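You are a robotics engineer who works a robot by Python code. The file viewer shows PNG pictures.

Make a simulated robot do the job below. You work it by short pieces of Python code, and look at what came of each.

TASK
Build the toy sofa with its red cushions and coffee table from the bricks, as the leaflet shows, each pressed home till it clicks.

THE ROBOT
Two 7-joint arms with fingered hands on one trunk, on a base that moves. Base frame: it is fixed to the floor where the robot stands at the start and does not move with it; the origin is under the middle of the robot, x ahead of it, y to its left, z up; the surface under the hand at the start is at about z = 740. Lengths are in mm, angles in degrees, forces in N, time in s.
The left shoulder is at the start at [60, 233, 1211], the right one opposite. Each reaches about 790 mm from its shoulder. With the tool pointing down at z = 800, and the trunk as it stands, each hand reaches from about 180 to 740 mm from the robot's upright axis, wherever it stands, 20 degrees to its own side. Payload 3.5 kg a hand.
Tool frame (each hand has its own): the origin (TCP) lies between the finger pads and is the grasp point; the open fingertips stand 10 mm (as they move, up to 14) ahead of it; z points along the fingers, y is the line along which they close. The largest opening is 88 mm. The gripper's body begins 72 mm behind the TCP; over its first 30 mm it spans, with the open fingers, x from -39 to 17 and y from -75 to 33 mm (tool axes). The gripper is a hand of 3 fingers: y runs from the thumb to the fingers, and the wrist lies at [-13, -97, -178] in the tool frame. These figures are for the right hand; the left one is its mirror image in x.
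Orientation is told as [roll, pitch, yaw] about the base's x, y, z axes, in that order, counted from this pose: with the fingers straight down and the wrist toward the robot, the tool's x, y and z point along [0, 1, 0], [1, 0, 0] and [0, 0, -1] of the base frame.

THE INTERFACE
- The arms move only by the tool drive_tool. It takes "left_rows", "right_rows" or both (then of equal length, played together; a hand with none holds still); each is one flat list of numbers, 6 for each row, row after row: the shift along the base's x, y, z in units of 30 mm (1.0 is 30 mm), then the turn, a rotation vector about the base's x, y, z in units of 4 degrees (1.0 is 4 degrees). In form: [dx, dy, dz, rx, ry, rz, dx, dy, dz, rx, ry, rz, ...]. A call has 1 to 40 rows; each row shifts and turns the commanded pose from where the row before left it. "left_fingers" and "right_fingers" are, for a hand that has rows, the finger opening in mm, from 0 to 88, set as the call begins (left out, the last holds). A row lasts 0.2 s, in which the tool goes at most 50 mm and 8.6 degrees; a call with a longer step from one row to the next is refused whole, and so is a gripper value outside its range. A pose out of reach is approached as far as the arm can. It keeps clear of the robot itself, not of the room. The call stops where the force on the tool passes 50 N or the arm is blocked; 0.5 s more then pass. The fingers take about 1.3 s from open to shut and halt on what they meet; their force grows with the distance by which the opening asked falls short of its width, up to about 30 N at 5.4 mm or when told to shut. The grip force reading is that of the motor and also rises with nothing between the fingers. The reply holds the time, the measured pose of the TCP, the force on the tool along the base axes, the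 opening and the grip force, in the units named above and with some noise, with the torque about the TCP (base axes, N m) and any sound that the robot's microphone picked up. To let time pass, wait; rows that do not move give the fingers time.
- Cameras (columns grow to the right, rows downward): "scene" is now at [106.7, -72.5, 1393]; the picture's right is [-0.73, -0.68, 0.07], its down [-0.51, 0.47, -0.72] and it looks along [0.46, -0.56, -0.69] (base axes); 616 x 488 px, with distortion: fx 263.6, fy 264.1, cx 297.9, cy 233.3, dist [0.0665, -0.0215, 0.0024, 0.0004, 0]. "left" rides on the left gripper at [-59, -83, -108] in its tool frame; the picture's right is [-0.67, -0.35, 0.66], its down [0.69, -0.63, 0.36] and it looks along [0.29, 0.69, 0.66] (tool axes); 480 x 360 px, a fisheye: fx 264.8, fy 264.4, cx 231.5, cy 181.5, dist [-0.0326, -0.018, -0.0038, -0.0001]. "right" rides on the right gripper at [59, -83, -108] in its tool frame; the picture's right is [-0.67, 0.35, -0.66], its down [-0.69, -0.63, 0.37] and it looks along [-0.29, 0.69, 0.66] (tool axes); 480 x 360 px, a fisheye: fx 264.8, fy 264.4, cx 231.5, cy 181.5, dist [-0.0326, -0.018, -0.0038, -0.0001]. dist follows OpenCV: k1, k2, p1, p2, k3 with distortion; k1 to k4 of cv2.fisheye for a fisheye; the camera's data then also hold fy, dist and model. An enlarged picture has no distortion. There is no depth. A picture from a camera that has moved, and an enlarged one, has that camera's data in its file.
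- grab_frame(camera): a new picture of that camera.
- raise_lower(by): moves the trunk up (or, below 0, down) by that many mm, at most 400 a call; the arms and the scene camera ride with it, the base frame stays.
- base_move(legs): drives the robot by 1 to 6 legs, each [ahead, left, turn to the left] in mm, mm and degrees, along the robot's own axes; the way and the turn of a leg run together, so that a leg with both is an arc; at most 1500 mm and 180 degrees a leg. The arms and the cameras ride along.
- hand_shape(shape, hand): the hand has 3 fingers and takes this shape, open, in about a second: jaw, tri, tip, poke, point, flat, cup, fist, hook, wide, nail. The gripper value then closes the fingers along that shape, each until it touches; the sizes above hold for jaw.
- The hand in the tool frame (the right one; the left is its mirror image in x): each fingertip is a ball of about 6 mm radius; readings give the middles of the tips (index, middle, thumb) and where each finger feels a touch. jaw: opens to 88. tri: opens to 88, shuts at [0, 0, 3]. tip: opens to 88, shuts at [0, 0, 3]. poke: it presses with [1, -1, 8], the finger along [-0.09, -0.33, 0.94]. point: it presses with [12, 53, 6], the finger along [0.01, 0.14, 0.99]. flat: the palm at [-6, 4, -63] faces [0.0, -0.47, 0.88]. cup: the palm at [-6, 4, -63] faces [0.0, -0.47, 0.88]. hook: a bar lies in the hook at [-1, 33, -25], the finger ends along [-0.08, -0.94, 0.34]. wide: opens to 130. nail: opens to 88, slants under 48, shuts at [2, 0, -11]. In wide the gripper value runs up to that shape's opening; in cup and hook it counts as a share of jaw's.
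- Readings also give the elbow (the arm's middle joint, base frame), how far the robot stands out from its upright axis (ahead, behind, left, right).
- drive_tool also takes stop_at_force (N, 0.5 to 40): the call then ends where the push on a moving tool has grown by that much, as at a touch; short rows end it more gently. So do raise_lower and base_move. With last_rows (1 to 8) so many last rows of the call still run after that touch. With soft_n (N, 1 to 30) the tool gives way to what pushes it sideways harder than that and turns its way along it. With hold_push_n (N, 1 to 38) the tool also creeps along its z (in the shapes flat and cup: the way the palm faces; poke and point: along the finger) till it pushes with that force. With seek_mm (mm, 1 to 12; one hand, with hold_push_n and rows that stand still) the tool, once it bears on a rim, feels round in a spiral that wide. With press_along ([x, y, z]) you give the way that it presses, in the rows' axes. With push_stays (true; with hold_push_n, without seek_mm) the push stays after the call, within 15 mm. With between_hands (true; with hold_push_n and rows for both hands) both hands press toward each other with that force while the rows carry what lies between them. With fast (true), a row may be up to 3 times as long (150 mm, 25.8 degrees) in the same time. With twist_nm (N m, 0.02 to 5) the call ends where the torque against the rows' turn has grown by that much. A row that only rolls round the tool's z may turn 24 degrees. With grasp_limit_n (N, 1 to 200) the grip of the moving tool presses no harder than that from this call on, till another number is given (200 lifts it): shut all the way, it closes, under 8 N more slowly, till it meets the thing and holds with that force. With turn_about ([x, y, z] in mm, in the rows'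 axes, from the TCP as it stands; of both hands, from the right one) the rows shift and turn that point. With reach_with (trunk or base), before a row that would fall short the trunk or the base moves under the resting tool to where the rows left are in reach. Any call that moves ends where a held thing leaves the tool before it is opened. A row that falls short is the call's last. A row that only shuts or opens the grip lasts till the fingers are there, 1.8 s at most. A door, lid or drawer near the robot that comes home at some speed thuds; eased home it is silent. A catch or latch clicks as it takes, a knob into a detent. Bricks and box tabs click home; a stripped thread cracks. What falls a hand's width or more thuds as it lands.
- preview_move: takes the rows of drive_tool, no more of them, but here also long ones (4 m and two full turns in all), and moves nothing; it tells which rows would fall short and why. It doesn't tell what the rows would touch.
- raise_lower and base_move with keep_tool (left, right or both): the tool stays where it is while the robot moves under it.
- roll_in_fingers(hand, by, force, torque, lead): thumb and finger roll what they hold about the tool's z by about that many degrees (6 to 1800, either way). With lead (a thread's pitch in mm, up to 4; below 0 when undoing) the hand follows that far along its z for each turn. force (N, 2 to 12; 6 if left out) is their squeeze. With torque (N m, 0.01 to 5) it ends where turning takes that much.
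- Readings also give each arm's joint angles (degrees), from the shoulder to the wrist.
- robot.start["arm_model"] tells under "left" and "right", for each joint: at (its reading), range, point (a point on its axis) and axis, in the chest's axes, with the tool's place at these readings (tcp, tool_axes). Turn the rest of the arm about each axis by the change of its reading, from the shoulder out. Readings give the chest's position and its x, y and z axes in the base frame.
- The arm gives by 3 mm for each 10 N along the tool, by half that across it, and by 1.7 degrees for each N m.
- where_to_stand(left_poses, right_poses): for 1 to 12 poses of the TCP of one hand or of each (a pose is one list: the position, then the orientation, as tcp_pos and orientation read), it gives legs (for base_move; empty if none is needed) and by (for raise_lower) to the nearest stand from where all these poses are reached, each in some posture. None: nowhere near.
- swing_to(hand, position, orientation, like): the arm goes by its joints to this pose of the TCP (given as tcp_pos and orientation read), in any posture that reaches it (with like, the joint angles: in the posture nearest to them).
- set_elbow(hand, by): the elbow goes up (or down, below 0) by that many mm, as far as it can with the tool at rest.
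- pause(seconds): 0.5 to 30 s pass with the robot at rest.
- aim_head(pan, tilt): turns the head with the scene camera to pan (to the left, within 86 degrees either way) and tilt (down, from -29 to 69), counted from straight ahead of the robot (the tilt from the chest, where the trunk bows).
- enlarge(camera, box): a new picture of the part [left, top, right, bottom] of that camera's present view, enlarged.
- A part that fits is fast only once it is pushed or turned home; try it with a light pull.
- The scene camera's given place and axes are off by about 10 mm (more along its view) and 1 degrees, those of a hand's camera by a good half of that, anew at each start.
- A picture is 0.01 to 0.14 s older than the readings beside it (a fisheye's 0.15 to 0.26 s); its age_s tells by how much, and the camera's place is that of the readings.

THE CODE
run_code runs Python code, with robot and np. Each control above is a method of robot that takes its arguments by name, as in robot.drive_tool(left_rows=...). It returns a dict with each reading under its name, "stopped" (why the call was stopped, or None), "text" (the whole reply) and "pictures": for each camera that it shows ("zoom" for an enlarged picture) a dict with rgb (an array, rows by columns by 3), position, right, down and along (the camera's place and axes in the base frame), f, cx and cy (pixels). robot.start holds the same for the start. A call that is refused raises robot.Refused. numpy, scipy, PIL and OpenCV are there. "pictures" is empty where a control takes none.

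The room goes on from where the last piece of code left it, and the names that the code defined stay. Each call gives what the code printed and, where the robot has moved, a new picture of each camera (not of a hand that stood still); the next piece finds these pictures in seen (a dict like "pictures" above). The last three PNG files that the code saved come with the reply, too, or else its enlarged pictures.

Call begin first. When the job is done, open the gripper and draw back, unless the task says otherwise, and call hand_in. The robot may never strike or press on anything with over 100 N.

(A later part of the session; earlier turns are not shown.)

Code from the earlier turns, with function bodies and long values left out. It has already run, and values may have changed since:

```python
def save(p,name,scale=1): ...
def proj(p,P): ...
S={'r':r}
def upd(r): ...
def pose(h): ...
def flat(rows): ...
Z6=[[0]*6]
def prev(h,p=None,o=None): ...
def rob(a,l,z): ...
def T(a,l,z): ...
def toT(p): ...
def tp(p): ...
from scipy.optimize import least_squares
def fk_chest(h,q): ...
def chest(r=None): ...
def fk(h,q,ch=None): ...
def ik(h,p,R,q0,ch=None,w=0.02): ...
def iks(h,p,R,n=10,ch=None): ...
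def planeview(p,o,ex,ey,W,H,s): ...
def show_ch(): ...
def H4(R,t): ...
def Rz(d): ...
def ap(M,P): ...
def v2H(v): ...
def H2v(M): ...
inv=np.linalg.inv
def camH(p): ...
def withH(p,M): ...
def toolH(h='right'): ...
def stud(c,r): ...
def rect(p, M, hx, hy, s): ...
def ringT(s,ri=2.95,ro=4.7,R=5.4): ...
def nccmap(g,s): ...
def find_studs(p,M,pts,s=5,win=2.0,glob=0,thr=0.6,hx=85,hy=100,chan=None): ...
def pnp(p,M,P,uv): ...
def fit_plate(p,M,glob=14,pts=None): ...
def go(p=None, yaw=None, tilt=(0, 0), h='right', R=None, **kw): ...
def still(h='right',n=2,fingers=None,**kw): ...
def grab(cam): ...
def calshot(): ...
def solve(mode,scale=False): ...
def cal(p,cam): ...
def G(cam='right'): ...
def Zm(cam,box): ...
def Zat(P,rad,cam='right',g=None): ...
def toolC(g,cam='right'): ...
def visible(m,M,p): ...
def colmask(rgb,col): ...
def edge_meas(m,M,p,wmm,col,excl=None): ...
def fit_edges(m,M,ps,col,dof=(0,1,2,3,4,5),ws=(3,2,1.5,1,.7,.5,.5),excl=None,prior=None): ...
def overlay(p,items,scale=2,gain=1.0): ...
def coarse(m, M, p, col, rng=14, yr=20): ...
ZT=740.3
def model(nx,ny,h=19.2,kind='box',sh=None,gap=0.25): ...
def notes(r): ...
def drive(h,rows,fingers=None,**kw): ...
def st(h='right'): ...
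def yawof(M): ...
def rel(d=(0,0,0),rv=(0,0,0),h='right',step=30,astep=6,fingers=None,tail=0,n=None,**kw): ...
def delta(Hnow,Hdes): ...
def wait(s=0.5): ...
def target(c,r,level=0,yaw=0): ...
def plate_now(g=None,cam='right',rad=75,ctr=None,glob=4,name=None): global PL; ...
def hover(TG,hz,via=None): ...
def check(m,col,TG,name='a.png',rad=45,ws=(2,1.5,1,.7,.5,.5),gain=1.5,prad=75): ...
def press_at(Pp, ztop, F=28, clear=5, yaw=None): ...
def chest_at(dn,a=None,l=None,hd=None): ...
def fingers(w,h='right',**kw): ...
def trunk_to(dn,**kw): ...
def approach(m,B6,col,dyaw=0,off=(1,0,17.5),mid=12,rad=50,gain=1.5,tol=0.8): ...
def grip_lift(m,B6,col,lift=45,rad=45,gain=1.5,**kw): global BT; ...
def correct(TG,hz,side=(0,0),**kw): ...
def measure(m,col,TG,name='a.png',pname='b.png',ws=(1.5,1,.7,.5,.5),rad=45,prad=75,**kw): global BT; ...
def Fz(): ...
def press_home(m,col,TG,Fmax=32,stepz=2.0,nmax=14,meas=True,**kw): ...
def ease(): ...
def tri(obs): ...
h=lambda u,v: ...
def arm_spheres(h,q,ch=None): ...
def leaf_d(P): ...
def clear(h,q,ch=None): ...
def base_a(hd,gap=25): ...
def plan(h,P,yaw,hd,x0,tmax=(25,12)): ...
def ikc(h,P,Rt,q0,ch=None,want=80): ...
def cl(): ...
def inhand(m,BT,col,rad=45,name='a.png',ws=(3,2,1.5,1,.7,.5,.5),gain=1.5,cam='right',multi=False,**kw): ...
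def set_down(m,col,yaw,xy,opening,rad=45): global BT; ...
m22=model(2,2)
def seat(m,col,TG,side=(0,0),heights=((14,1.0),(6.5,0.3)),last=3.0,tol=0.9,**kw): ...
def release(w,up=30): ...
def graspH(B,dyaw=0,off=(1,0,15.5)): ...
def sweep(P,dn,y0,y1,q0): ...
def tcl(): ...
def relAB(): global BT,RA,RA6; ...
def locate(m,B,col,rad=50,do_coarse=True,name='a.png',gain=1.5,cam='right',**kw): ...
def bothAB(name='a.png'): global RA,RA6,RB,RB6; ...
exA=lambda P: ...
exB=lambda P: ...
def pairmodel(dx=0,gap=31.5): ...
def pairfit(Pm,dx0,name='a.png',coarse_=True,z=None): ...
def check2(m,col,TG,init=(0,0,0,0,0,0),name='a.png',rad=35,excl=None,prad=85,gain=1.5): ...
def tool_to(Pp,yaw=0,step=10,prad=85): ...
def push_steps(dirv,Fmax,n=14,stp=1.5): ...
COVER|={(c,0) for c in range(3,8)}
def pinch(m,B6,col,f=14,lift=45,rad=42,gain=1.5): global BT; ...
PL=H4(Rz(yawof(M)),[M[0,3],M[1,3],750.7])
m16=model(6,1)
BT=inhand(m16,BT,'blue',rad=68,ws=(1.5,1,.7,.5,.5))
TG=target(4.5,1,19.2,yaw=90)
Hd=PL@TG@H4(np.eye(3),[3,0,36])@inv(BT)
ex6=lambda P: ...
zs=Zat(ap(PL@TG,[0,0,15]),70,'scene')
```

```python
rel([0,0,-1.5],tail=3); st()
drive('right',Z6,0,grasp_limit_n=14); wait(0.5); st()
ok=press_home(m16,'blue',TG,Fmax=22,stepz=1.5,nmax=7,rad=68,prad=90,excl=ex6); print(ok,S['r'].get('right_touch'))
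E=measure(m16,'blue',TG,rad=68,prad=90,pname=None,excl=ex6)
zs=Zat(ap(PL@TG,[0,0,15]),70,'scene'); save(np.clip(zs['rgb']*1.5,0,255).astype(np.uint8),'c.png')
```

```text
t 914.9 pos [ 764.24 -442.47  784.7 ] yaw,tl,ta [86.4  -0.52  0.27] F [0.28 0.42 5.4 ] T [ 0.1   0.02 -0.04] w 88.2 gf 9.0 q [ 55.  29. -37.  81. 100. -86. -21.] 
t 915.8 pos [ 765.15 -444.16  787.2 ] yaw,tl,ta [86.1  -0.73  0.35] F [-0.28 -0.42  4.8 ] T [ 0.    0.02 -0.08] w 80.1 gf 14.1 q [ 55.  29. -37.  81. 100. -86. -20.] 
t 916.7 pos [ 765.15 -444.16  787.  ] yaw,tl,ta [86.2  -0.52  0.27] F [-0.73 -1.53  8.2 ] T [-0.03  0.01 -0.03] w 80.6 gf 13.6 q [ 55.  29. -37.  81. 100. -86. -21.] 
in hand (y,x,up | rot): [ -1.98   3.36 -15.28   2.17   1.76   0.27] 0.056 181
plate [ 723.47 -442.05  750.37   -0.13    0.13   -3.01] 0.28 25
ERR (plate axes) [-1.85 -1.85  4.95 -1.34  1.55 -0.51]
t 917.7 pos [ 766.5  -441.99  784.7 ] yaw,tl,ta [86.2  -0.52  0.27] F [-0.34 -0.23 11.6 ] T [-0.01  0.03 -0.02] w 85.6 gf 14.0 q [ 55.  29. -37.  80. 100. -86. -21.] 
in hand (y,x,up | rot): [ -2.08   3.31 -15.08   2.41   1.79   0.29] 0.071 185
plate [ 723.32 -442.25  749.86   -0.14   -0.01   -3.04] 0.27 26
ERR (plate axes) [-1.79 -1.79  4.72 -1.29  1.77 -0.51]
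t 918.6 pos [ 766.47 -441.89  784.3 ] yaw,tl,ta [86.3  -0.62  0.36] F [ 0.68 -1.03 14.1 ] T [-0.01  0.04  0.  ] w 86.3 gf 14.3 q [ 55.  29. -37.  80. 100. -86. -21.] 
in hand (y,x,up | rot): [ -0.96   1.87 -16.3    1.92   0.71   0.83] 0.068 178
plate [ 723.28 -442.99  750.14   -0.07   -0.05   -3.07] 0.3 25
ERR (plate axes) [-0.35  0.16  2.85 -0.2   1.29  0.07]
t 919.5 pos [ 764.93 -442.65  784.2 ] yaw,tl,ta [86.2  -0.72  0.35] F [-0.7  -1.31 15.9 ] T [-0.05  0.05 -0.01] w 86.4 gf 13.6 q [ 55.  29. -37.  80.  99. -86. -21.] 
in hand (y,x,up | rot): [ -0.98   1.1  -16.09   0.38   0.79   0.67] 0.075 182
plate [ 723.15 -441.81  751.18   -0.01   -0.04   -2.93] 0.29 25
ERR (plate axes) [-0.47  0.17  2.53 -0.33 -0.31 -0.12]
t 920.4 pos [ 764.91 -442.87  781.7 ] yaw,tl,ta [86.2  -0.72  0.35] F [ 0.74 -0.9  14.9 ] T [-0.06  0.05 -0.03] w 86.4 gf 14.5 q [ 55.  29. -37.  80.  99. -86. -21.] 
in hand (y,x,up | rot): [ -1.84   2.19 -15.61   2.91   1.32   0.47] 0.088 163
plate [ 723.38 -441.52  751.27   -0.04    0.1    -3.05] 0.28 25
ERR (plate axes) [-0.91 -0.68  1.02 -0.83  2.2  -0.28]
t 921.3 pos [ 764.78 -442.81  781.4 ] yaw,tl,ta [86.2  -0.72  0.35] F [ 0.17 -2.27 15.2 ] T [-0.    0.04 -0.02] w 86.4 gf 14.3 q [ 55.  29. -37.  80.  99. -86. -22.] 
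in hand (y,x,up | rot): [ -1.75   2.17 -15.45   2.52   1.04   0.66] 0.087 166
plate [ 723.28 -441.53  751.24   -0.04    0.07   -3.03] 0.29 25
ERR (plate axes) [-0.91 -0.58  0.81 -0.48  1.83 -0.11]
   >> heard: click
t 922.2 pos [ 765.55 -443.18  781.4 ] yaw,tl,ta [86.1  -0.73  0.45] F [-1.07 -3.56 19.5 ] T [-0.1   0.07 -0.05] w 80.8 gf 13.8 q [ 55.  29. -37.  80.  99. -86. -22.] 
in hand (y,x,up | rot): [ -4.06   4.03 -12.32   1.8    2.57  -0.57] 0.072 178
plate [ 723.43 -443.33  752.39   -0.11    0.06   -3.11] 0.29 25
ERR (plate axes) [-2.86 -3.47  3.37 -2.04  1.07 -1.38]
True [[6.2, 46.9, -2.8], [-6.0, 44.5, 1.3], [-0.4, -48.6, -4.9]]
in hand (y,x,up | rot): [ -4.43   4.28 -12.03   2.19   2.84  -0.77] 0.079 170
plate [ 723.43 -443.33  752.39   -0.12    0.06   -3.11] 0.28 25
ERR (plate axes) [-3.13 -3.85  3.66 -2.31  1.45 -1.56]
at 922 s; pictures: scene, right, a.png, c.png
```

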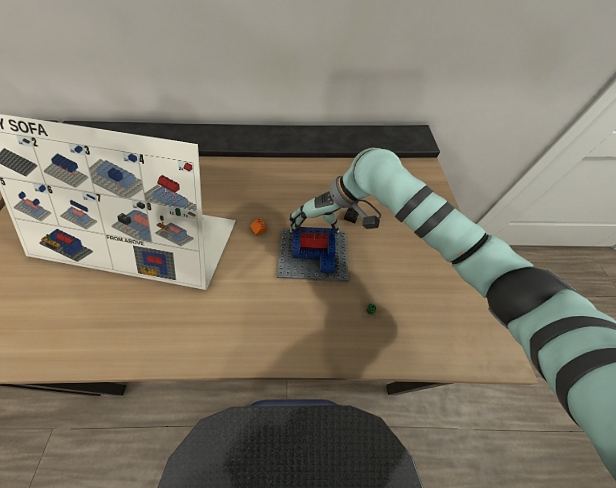

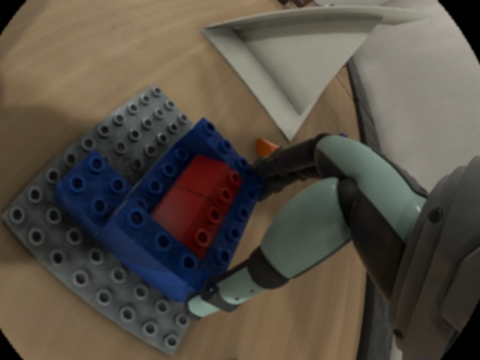

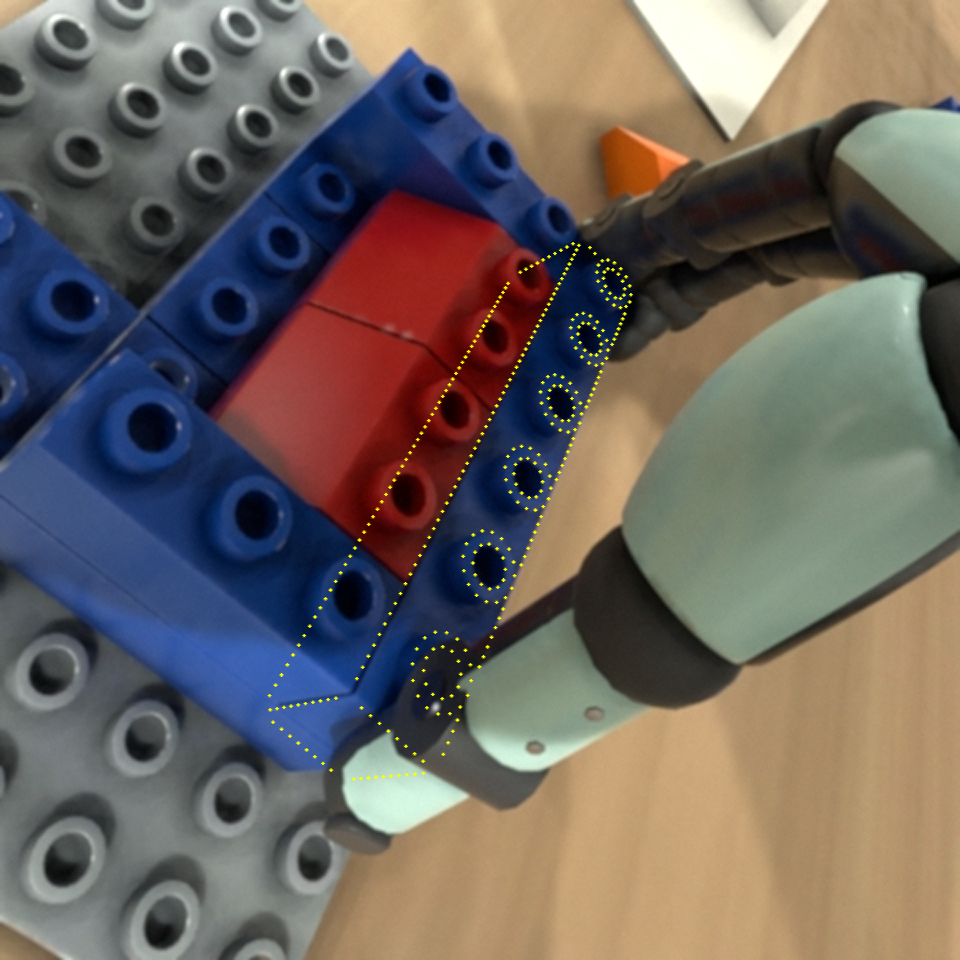

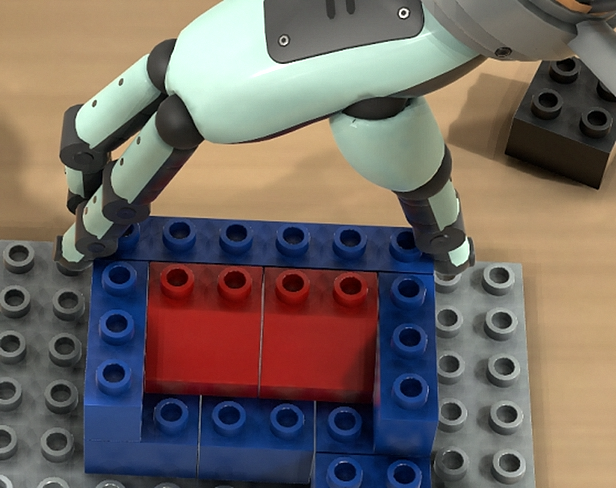

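```python
release(112,up=45); st()
check(m16,'blue',TG,rad=68,prad=90,name='b.png')
M=S['M']; PL=H4(Rz(yawof(M)),[M[0,3],M[1,3],750.7])
COVER|={(2,0)}
go([836,-546,830],63.5)
r=upd(robot.hand_shape(shape='jaw',hand='right')); fingers(56)
go([836,-546,800],63.5); wait(); st(); tcl()
B,B6=locate(m22,H4(Rz(63.5),[836,-546,ZT]),'black',rad=40,gain=2.2,do_coarse=False)
```

```text
t 924.7 pos [ 764.38 -443.48  783.  ] yaw,tl,ta [86.4  -0.52  0.27] F [ 0.14 -0.69  3.2 ] T [ 0.05 -0.    0.04] w 80.3 gf 13.6 q [ 55.  29. -37.  81. 100. -86. -21.] 
t 928.3 pos [ 763.74 -444.66  827.2 ] yaw,tl,ta [86.4  -0.51  0.07] F [-0.46 -0.8   0.  ] T [-0.02 -0.02 -0.02] w 113.3 gf 0.0 q [ 59.  32. -37.  85. 104. -89. -15.] 
plate [ 724.31 -441.24  750.28   -0.24    0.16   -2.16] 0.28 30
placed brick vs target [ 1.06 -0.48 -1.06 -0.66 -0.59  0.36] 0.077 229 | z,tilt only [-0.03 -0.32  0.18 -1.88  0.18  0.  ] 0.108 200
t 934.1 pos [ 836.67 -544.87  799.  ] yaw,tl,ta [63.2  -0.22 -0.  ] F [-0.63 -0.33  0.5 ] T [-0.    0.01  0.  ] w 55.6 gf 0.0 q [ 55.  37. -30.  74.  96. -81. -14.] 
   table clearance 155 6
located [ 836.48 -547.33  738.26    0.03   -0.52   63.41] 0.04 223
at 934 s; pictures: scene, right, b.png, a.png
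```

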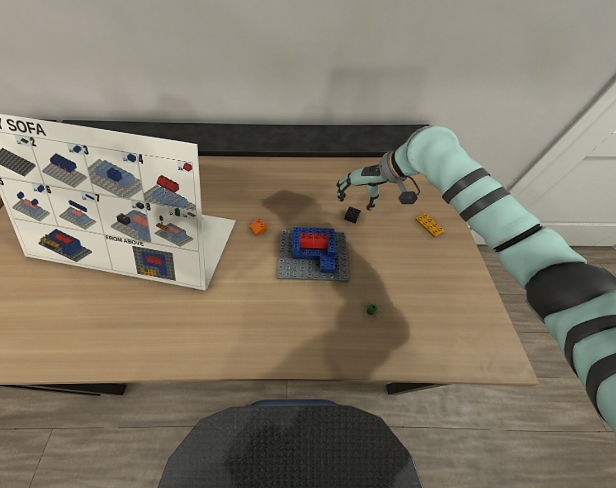

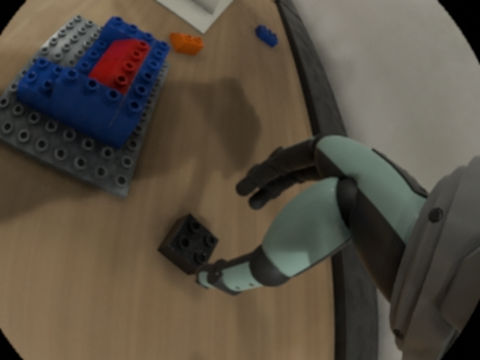

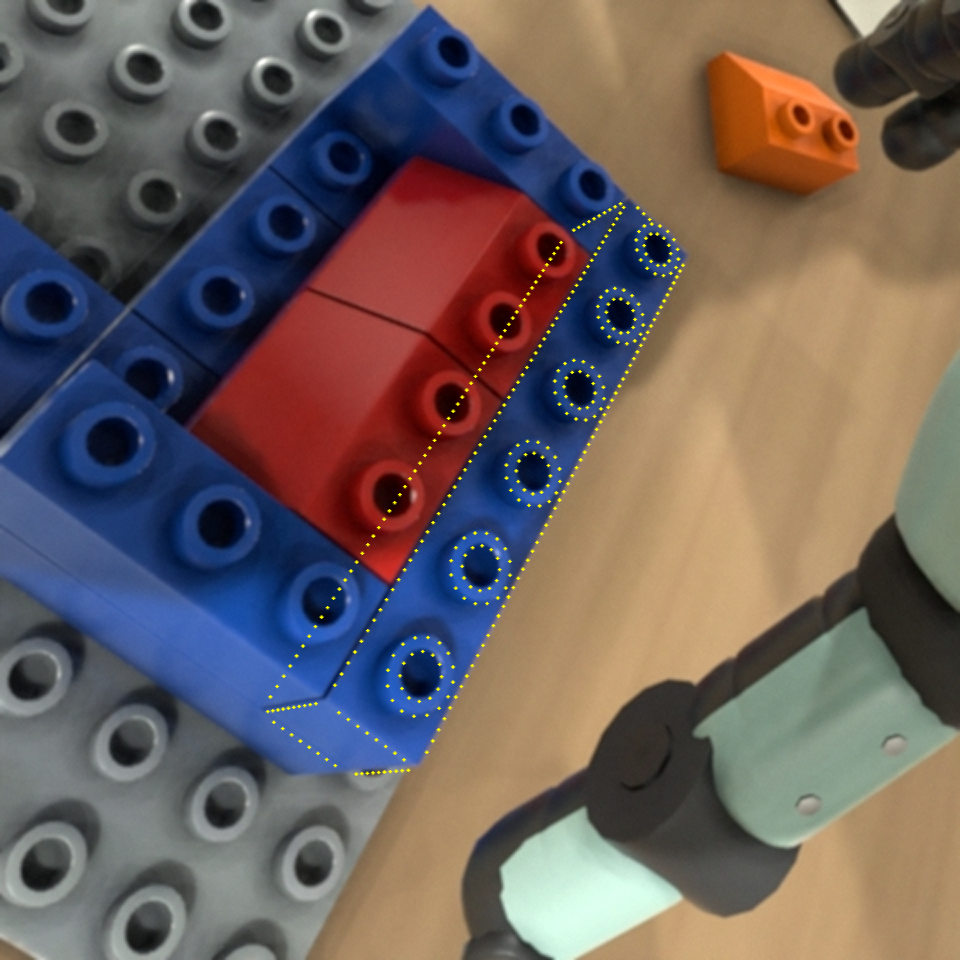

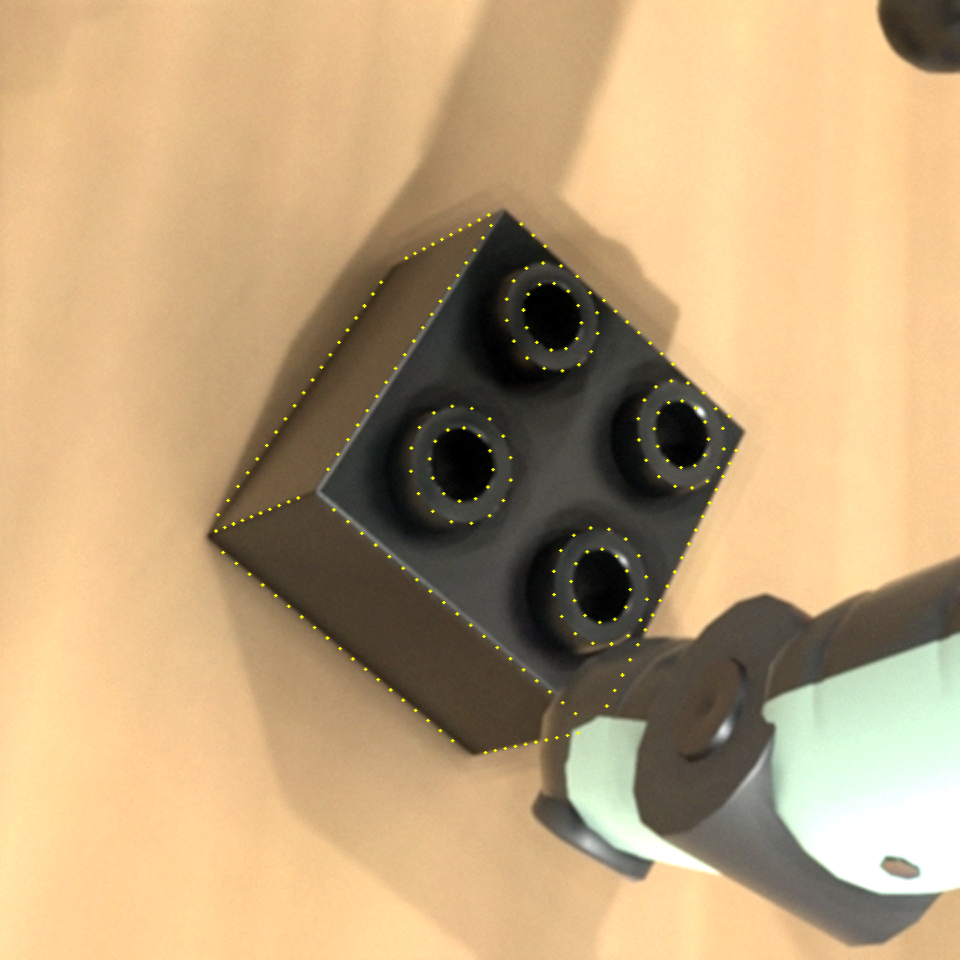

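```python
fingers(48)
B6=approach(m22,B6,'black',off=(1,0,17.5),rad=38,gain=2.2)
d,rv=delta(toolC(S['z']),graspH(B6,0,(1,0,17.5)))
if np.abs(d).max()<2: pinch(m22,B6,'black',f=11,lift=45,rad=38,gain=2.2)
```

```text
located [ 835.67 -545.89  739.49    0.01   -0.21   63.23] 0.062 179
  to go [  0.3    1.04 -10.87] [ 0.23 -0.31 -0.27]
located [ 835.33 -546.7   739.94    0.03   -0.27   63.3 ] 0.058 170
  to go [-0.44 -1.03 -0.52] [-0.19  0.11  0.16]
located [ 836.21 -546.9   739.7     0.09   -0.24   63.2 ] 0.06 177
  to go [-0.45  0.67 -0.27] [ 0.19 -0.01 -0.12]
t 940.6 pos [ 836.25 -546.08  756.8 ] yaw,tl,ta [63.4   0.09 -0.18] F [ 0.16 -0.16  0.6 ] T [-0.01 -0.01  0.01] w 47.7 gf 0.0 q [ 53.  34. -31.  69.  93. -77. -20.] 
t 943.3 pos [ 836.18 -545.57  756.5 ] yaw,tl,ta [63.4   0.09 -0.18] F [ 0.67 -0.4   0.7 ] T [-0.04  0.03  0.01] w 26.3 gf 5.4 q [ 53.  34. -31.  69.  93. -77. -20.] 
[[5.0, 14.6, 3.1], [-9.1, 13.9, 2.7], [0.1, -16.7, 3.1]] [[4.7, 18.9, 3.4], [-8.3, 19.3, 3.1], [-0.2, -21.7, 3.1]]
t 944.8 pos [ 836.08 -545.6   756.5 ] yaw,tl,ta [63.4   0.09 -0.18] F [-0.52  0.56  0.8 ] T [0.   0.02 0.02] w 25.1 gf 10.9 q [ 53.  34. -31.  69.  93. -77. -20.] 
[[3.5, 14.9, 3.2], [-9.5, 15.3, 3.4], [-0.1, -17.6, 3.2]] [[4.5, 17.2, 2.7], [-8.3, 19.3, 3.1], [-0.3, -21.8, 3.1]]
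t 946.7 pos [ 835.3  -545.78  802.  ] yaw,tl,ta [63.4   0.09 -0.18] F [ 0.28  0.42 -0.5 ] T [-0.03  0.01  0.01] w 25.2 gf 10.9 q [ 55.  37. -30.  74.  96. -81. -13.] 
in hand (y,x,up | rot): [  0.45  -1.17 -17.86  -1.47   0.12  -1.29] 0.063 144
at 947 s; pictures: scene, right, a.png
```

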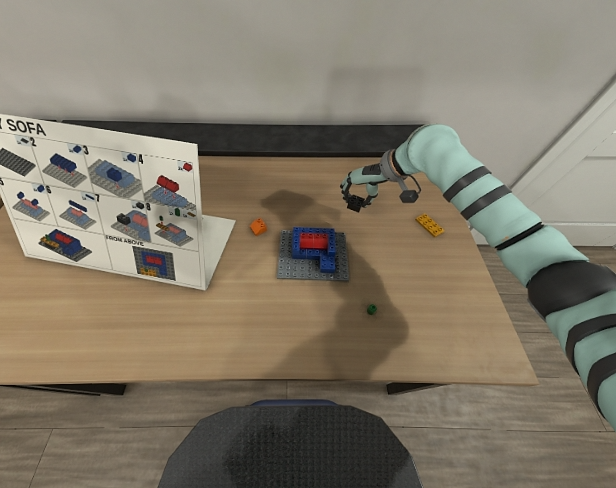

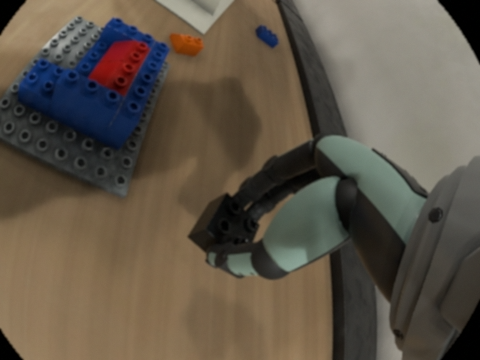

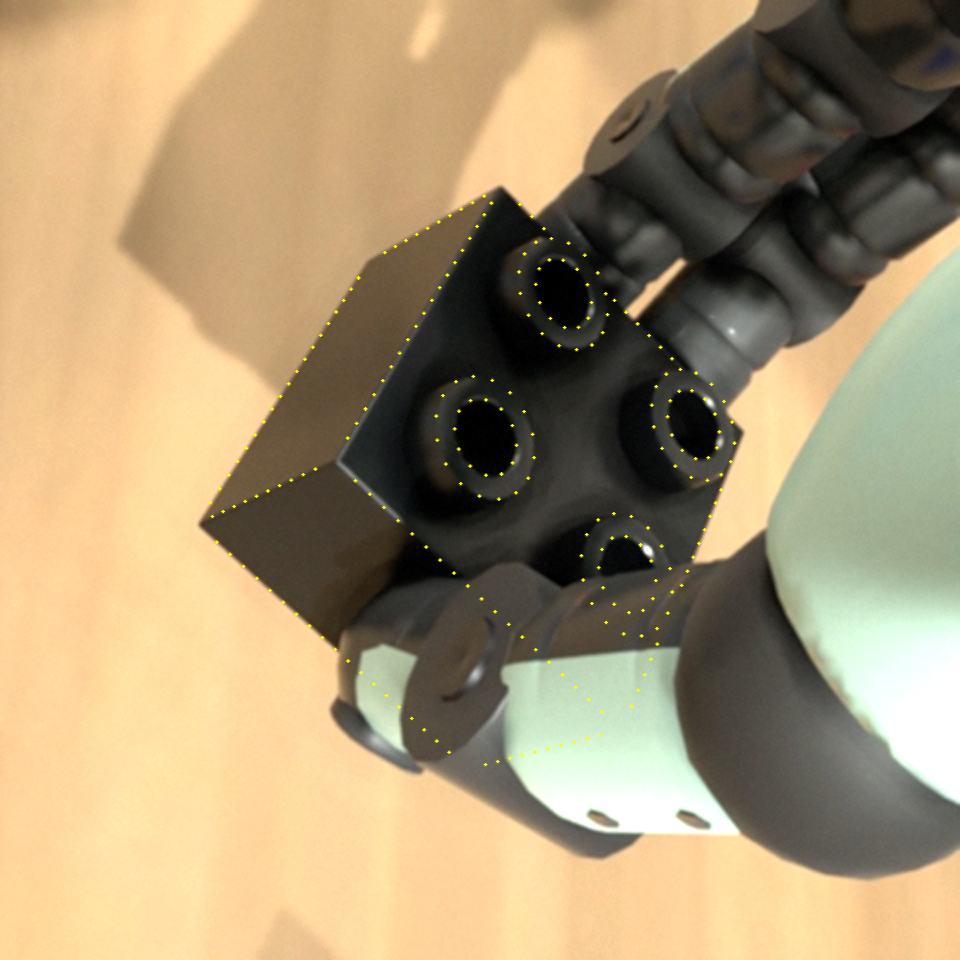

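```python
TG=target(2.5,6.5,0,yaw=90)
rel([0,0,38],step=12)
go([740,-460,840],86,step=20,astep=4); cl(); tcl()
trunk_to(220,keep_tool='right')
hover(TG,70); cl(); tcl()
hover(TG,40); E=measure(m22,'black',TG,rad=38,prad=85,gain=2.2,name=None,pname='a.png')
g=robot.grab_frame(camera='left')['pictures']['left']
z=robot.enlarge(camera='left',box=[270,60,400,205])['pictures']['zoom']; 
from PIL import Image
Image.fromarray(np.clip(z['rgb']*1.5,0,255).astype(np.uint8)).resize((z['rgb'].shape[1]*2,z['rgb'].shape[0]*2),Image.BICUBIC).rotate(-35,expand=True,resample=Image.BICUBIC).save('b.png')
```

```text
clearance 181 21 elbow [ 544.36 -753.83  955.1 ] z 839.4 [ 56.  37. -37.  93. 106. -91. -10.] [-190.0, 265.0]
   table clearance 158 6
[-220.0, 235.0] [  15.43    3.45 1141.  ] 8.638517025084209 [570.0, 259.0, 524.0, 423.0] [ 588.62  -13.06 1062.4 ] [ 742.13 -459.74  839.  ]
t 952.4 pos [ 676.24 -406.69  834.4 ] yaw,tl,ta [88.8   1.2   0.13] F [ 0.57  0.2  -0.2 ] T [ 0.01 -0.03 -0.01] w 25.5 gf 10.8 q [ 50.  30. -42.  99.  97. -88.  -5.] 
   clearance 135 21 elbow [ 519.1  -730.74  952.7 ] z 834.4 [ 50.  30. -42.  99.  97. -88.  -5.] [-220.0, 235.0]
   table clearance 158 6
t 953.8 pos [ 676.79 -410.32  803.1 ] yaw,tl,ta [89.4   1.7   0.12] F [-0.17 -1.02 -0.3 ] T [ 0.03 -0.02 -0.02] w 25.5 gf 10.7 q [ 48.  29. -43.  95.  95. -85. -11.] 
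in hand (y,x,up | rot): [  0.39  -1.27 -17.87  -1.26   0.24  -0.66] 0.06 142
plate [ 723.09 -442.26  751.24   -0.74    0.67   -2.21] 0.18 16
ERR (plate axes) [-0.1  -4.09 38.89  0.46 -0.22  0.95]
at 954 s; pictures: scene, right, left, a.png, b.png
```

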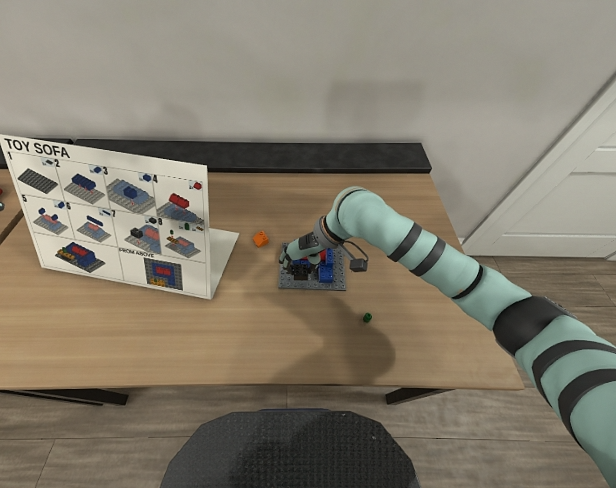

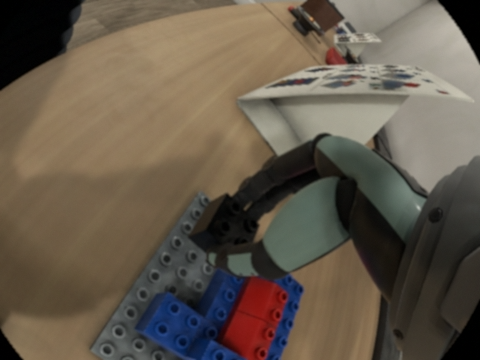

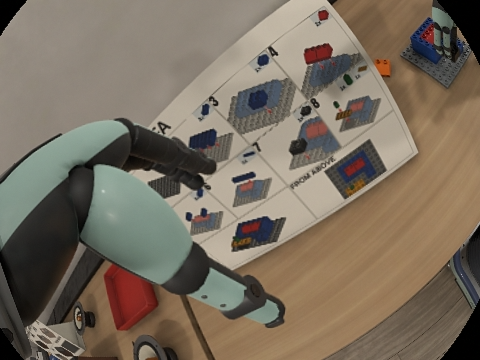

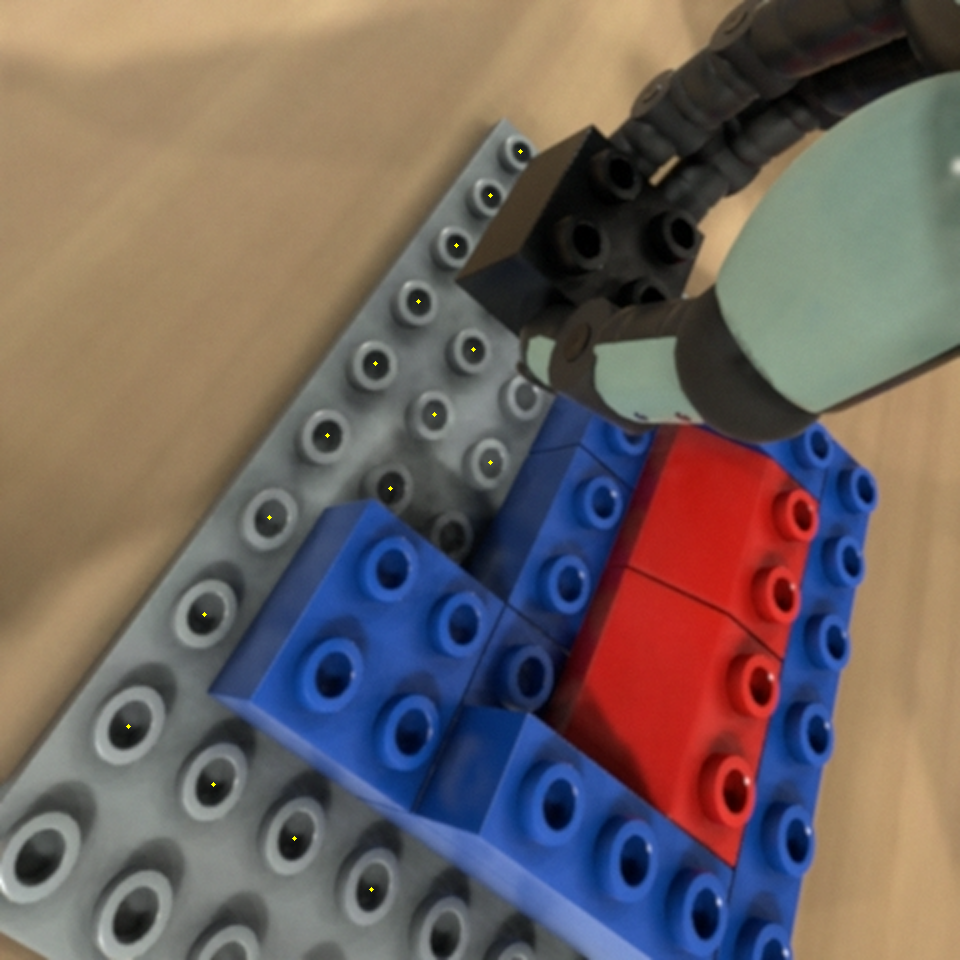

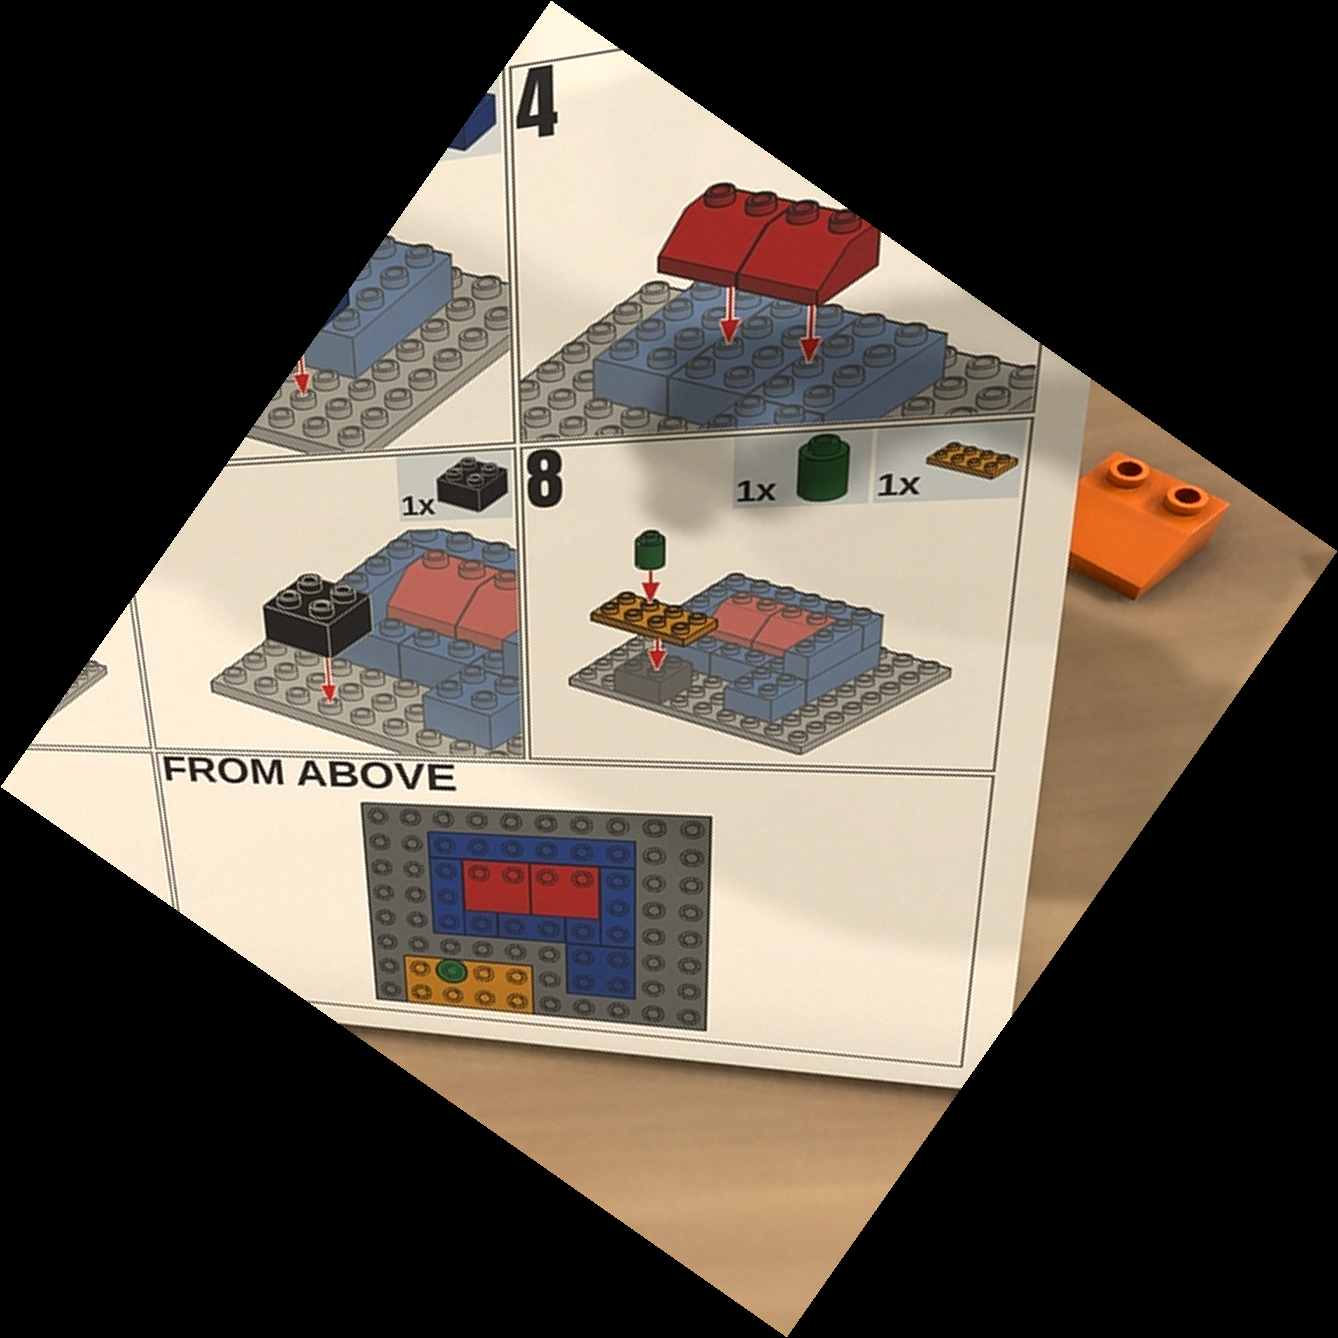

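```python
_pnp=pnp
def pnp(z,M,P,uv):
    def mk(x): return M@v2H(x)
    def res(x):
        Mx=mk(x); v=H2v(Mx)
        return np.r_[(proj(z,ap(Mx,P))-uv).ravel(),(v[3]+0.1)*3,(v[4]-0.1)*3]
    s=least_squares(res,np.zeros(6),loss='soft_l1',f_scale=1.0)
    return mk(s.x),float(np.sqrt(np.mean(s.fun[:-2]**2)))
E=measure(m22,'black',TG,rad=38,prad=85,gain=2.2,name=None,pname=None)
ok=seat(m22,'black',TG,side=(0,0),heights=((20,1),(7,1)),last=3.7,rad=38,prad=85,gain=2.2); print(ok)
```

```text
in hand (y,x,up | rot): [  0.28  -1.3  -17.73  -1.32   0.2   -0.76] 0.065 139
plate [ 723.19 -442.15  751.46   -0.31    0.13   -2.11] 0.24 16
ERR (plate axes) [ 0.21 -3.97 39.05  0.06  0.25  0.76]
  corr [ -0.18   3.9  -19.08] [-0.07 -0.25 -0.76]
in hand (y,x,up | rot): [  0.09  -1.05 -17.48  -1.22   0.26  -0.46] 0.067 162
plate [ 723.61 -440.81  752.63   -0.14    0.1    -2.27] 0.22 9
ERR (plate axes) [-0.1  -0.22 20.14 -0.13 -0.06  0.08]
t 955.5 pos [ 676.44 -405.45  784.3 ] yaw,tl,ta [88.4   1.4   0.04] F [-0.32  0.31 -0.4 ] T [-0.04  0.04  0.  ] w 25.5 gf 11.6 q [ 46.  27. -42.  93.  92. -84. -12.] 
  corr [  0.1    0.14 -13.14] [ 0.13  0.06 -0.08]
in hand (y,x,up | rot): [  0.3   -1.15 -17.64  -1.32   0.07  -0.46] 0.061 166
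plate [ 723.11 -441.38  751.6    -0.13    0.1    -1.99] 0.25 6
ERR (plate axes) [-0.27  0.48  7.55  0.49  0.06  0.02]
t 956.9 pos [ 676.9  -406.14  771.1 ] yaw,tl,ta [88.5   1.59  0.44] F [ 0.4   0.36 -0.3 ] T [-0.03 -0.02 -0.02] w 25.5 gf 11.4 q [ 44.  26. -42.  92.  91. -83. -15.] 
  corr [ 0.23 -0.35 -3.84] [-0.49 -0.04 -0.02]
in hand (y,x,up | rot): [  0.04  -1.02 -17.44  -1.3    0.26  -0.49] 0.066 138
plate [ 722.97 -441.34  751.57   -0.18    0.09   -2.21] 0.27 8
ERR (plate axes) [ 0.84  1.03  3.64 -0.19  0.09  0.07]
t 958.1 pos [ 676.49 -404.38  766.9 ] yaw,tl,ta [88.5   1.4  -0.16] F [-0.42  0.28 -0.1 ] T [-0.03 -0.03  0.02] w 25.5 gf 11.5 q [ 45.  26. -43.  91.  90. -82. -15.] 
False
at 958 s; pictures: scene, right, a.png, b.png
```

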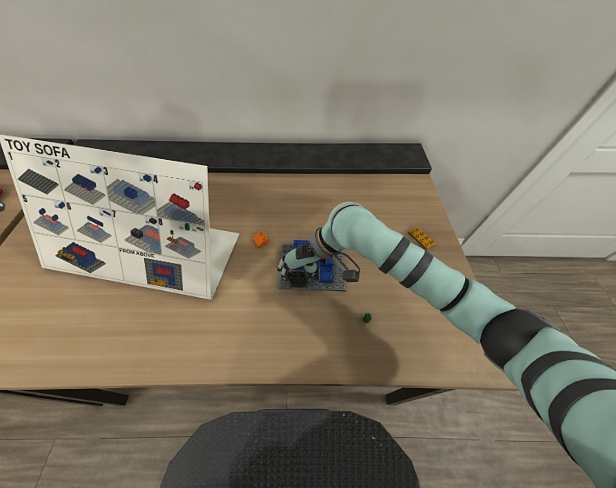

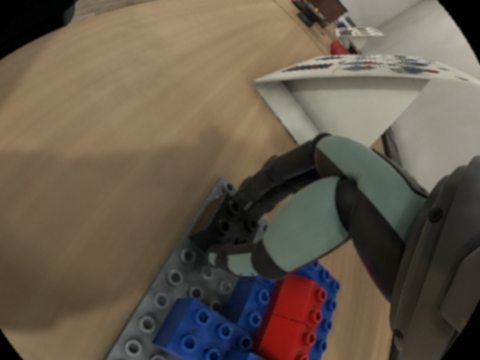

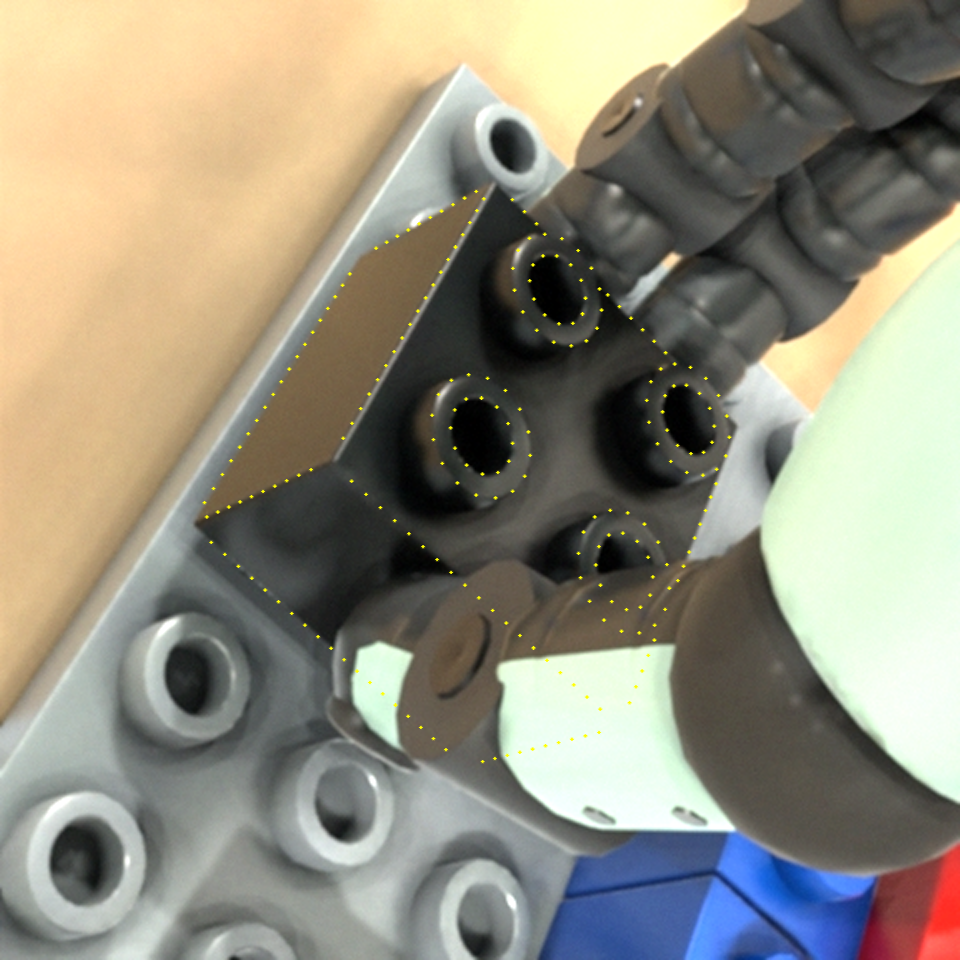

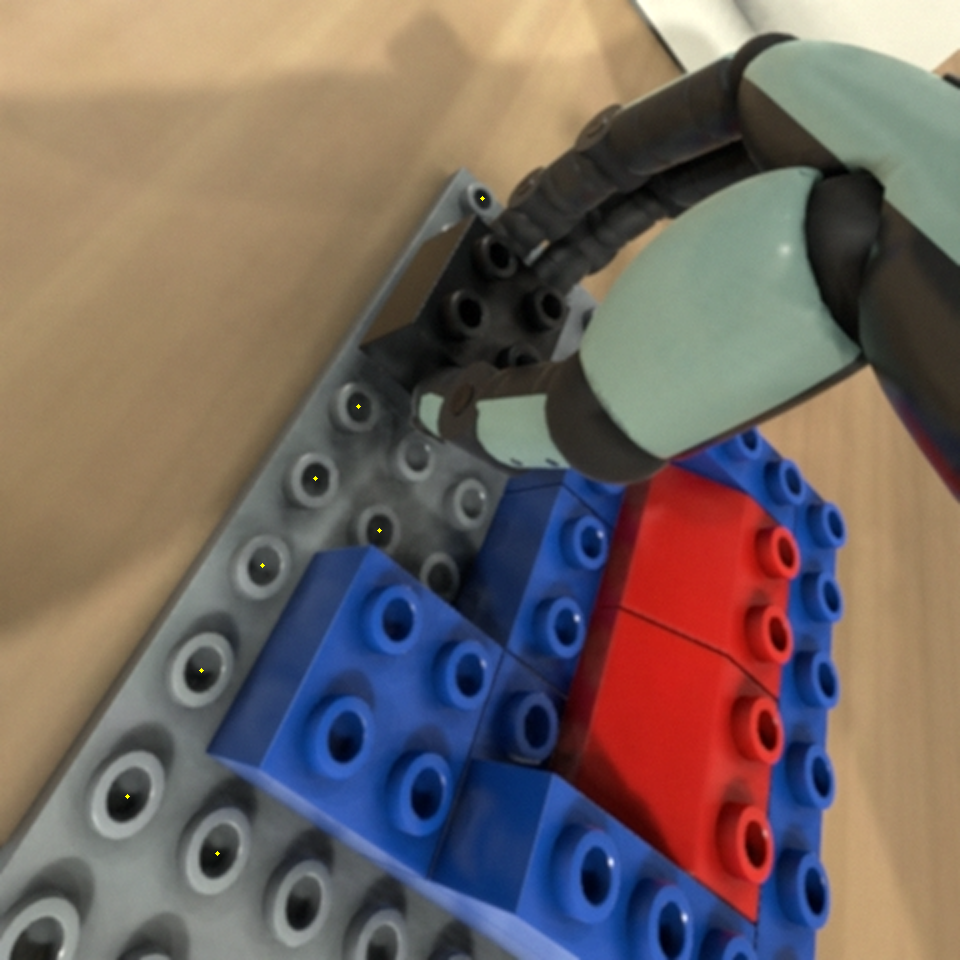

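```python
_measure=measure
def measure(*a,**k):
    try: return _measure(*a,**k)
    except Exception as e: print('measure failed',e); return None
for i in range(3):
    correct(TG,3.8); wait(); E=measure(m22,'black',TG,rad=38,prad=85,gain=2.2,name=None,pname=None); st()
    if E is not None and np.abs(E[:2]).max()<.55: break
if E is not None and np.abs(E[:2]).max()<.8:
    ok=press_home(m22,'black',TG,Fmax=20,stepz=1.5,nmax=9,rad=38,prad=85,gain=2.2); print(ok)
E=measure(m22,'black',TG,rad=38,prad=85,gain=2.2,pname=None)
```

```text
corr [-0.91 -1.06  0.16] [ 0.19 -0.09 -0.07]
in hand (y,x,up | rot): [  0.82  -1.61 -18.19  -1.57  -0.12  -0.75] 0.063 132
plate [ 722.87 -439.59  751.4    -0.19    0.09   -2.11] 0.32 9
ERR (plate axes) [ 0.22  0.58  3.47  0.19 -0.14 -0.15]
t 959.3 pos [ 676.14 -406.09  767.8 ] yaw,tl,ta [88.5   1.4  -0.16] F [-0.33  0.63 -0.3 ] T [-0.02  0.02 -0.01] w 25.5 gf 11.0 q [ 44.  26. -43.  91.  90. -83. -15.] 
  corr [-0.19 -0.52  0.34] [-0.19  0.14  0.15]
in hand (y,x,up | rot): [  0.47  -1.38 -17.89  -1.53   0.14  -0.7 ] 0.058 139
plate [ 724.81 -441.1   751.81   -0.18    0.11   -2.26] 0.28 7
ERR (plate axes) [-0.1  -1.03  4.21 -0.04 -0.14 -0.07]
t 960.5 pos [ 675.08 -408.8   767.4 ] yaw,tl,ta [88.5   1.4  -0.16] F [-0.52  0.56 -0.1 ] T [ 0.01 -0.03  0.  ] w 25.5 gf 10.4 q [ 44.  26. -43.  91.  91. -83. -15.] 
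  corr [ 0.18  1.   -0.41] [0.05 0.14 0.07]
in hand (y,x,up | rot): [  1.    -1.86 -18.39  -1.82  -0.12  -0.9 ] 0.067 132
plate [ 724.44 -440.25  751.33   -0.18    0.1    -2.22] 0.31 9
ERR (plate axes) [ 0.22  0.24  3.27  0.17 -0.35 -0.33]
t 961.7 pos [ 677.06 -406.3   767.5 ] yaw,tl,ta [88.5   1.4  -0.16] F [-0.32 -0.01 -0.2 ] T [ 0.05 -0.01  0.  ] w 25.1 gf 11.1 q [ 44.  26. -43.  91.  90. -82. -15.] 
t 962.6 pos [ 674.95 -406.94  767.6 ] yaw,tl,ta [88.5   1.4  -0.16] F [-0.21 -0.6   2.4 ] T [-0.01  0.01 -0.01] w 24.7 gf 11.3 q [ 44.  26. -43.  91.  90. -82. -15.] 
in hand (y,x,up | rot): [ -0.28  -1.07 -17.26  -1.9   -0.57   0.06] 0.057 135
plate [ 723.28 -440.97  751.26   -0.16    0.12   -2.2 ] 0.3 6
ERR (plate axes) [-0.6  -1.22  3.38  0.57 -0.52  0.61]
t 963.7 pos [ 674.76 -406.69  767.3 ] yaw,tl,ta [88.4   1.41 -0.16] F [0.12 0.57 4.4 ] T [-0.   -0.02  0.  ] w 24.7 gf 10.6 q [ 44.  26. -43.  91.  90. -82. -15.] 
in hand (y,x,up | rot): [ -0.74  -1.05 -16.73  -2.2   -0.69   0.06] 0.063 140
plate [ 723.35 -441.03  751.24   -0.16    0.12   -2.23] 0.3 6
ERR (plate axes) [-0.76 -1.47  3.59  0.7  -0.85  0.63]
t 964.6 pos [ 675.01 -406.81  765.8 ] yaw,tl,ta [88.4   1.4   0.04] F [ 0.23 -0.66  7.5 ] T [ 0.01 -0.02 -0.02] w 25.6 gf 10.8 q [ 44.  26. -43.  91.  90. -82. -16.] 
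in hand (y,x,up | rot): [ -0.94  -1.04 -16.13  -1.99  -0.47   0.17] 0.061 141
plate [ 721.3  -440.25  750.78   -0.2     0.1    -2.19] 0.3 8
ERR (plate axes) [-0.64 -1.38  3.63  0.59 -0.59  0.66]
t 965.5 pos [ 674.95 -406.94  765.7 ] yaw,tl,ta [88.4   1.4   0.14] F [0.09 0.03 8.6 ] T [ 0.    0.   -0.02] w 25.5 gf 11.1 q [ 44.  26. -43.  91.  90. -82. -16.] 
in hand (y,x,up | rot): [ -0.88  -1.03 -15.99  -2.16  -0.54   0.12] 0.054 160
plate [ 721.29 -440.3   750.8    -0.15    0.12   -2.2 ] 0.31 7
ERR (plate axes) [-0.65 -1.42  3.48  0.65 -0.78  0.63]
t 966.4 pos [ 675.73 -406.45  765.3 ] yaw,tl,ta [88.4   1.4   0.14] F [ 0.22 -1.83 12.8 ] T [ 0.02 -0.02  0.03] w 26.3 gf 10.8 q [ 44.  26. -43.  91.  90. -82. -16.] 
in hand (y,x,up | rot): [ -0.64  -1.4  -15.55  -2.35  -0.66   0.14] 0.067 145
plate [ 723.77 -440.    750.26   -0.19    0.1    -2.22] 0.27 7
ERR (plate axes) [-0.46 -1.16  3.46  0.84 -1.11  0.61]
t 967.3 pos [ 675.7  -406.35  765.  ] yaw,tl,ta [88.4   1.4   0.14] F [ 2.12  0.01 14.1 ] T [-0.05  0.    0.  ] w 26.0 gf 10.8 q [ 44.  26. -43.  91.  90. -82. -16.] 
in hand (y,x,up | rot): [ -0.92  -1.1  -14.97  -2.25  -0.54   0.1 ] 0.056 146
plate [ 723.69 -440.06  750.25   -0.2     0.11   -2.21] 0.28 7
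ERR (plate axes) [-0.64 -1.39  3.7   0.74 -1.03  0.6 ]
t 968.2 pos [ 675.49 -405.47  763.6 ] yaw,tl,ta [88.4   1.4   0.14] F [ 0.62 -0.84 15.4 ] T [-0.06  0.01  0.01] w 26.1 gf 11.3 q [ 44.  26. -43.  90.  90. -82. -16.] 
in hand (y,x,up | rot): [ -0.96  -0.77 -13.76  -2.23  -0.52   0.07] 0.055 147
plate [ 723.58 -440.13  751.34   -0.15    0.12   -2.06] 0.3 7
ERR (plate axes) [-0.55 -1.33  3.33  0.6  -0.96  0.58]
t 969.1 pos [ 676.02 -406.35  761.3 ] yaw,tl,ta [88.4   1.3   0.14] F [ 0.99 -0.71 15.1 ] T [-0.01  0.01  0.01] w 26.1 gf 11.0 q [ 44.  26. -43.  90.  90. -82. -16.] 
in hand (y,x,up | rot): [ -1.17  -0.84 -12.03  -2.09  -0.6    0.1 ] 0.052 151
plate [ 723.48 -440.3   750.7    -0.16    0.12   -2.2 ] 0.3 6
ERR (plate axes) [-0.9  -1.57  3.86  0.68 -0.8   0.67]
t 970.0 pos [ 676.49 -404.38  760.1 ] yaw,tl,ta [88.4   1.3   0.14] F [-0.04  0.41 15.2 ] T [-0.02 -0.02 -0.02] w 26.4 gf 10.8 q [ 44.  25. -43.  90.  90. -82. -17.] 
in hand (y,x,up | rot): [ -1.33  -0.61 -10.72  -2.11  -0.81   0.13] 0.06 147
too few studs 5
measure failed 0-dimensional array given. Array must be at least two-dimensional
False
in hand (y,x,up | rot): [ -1.36  -0.57 -10.73  -2.08  -0.8    0.12] 0.073 145
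too few studs 5
measure failed 0-dimensional array given. Array must be at least two-dimensional
at 970 s; pictures: scene, right, a.png
```

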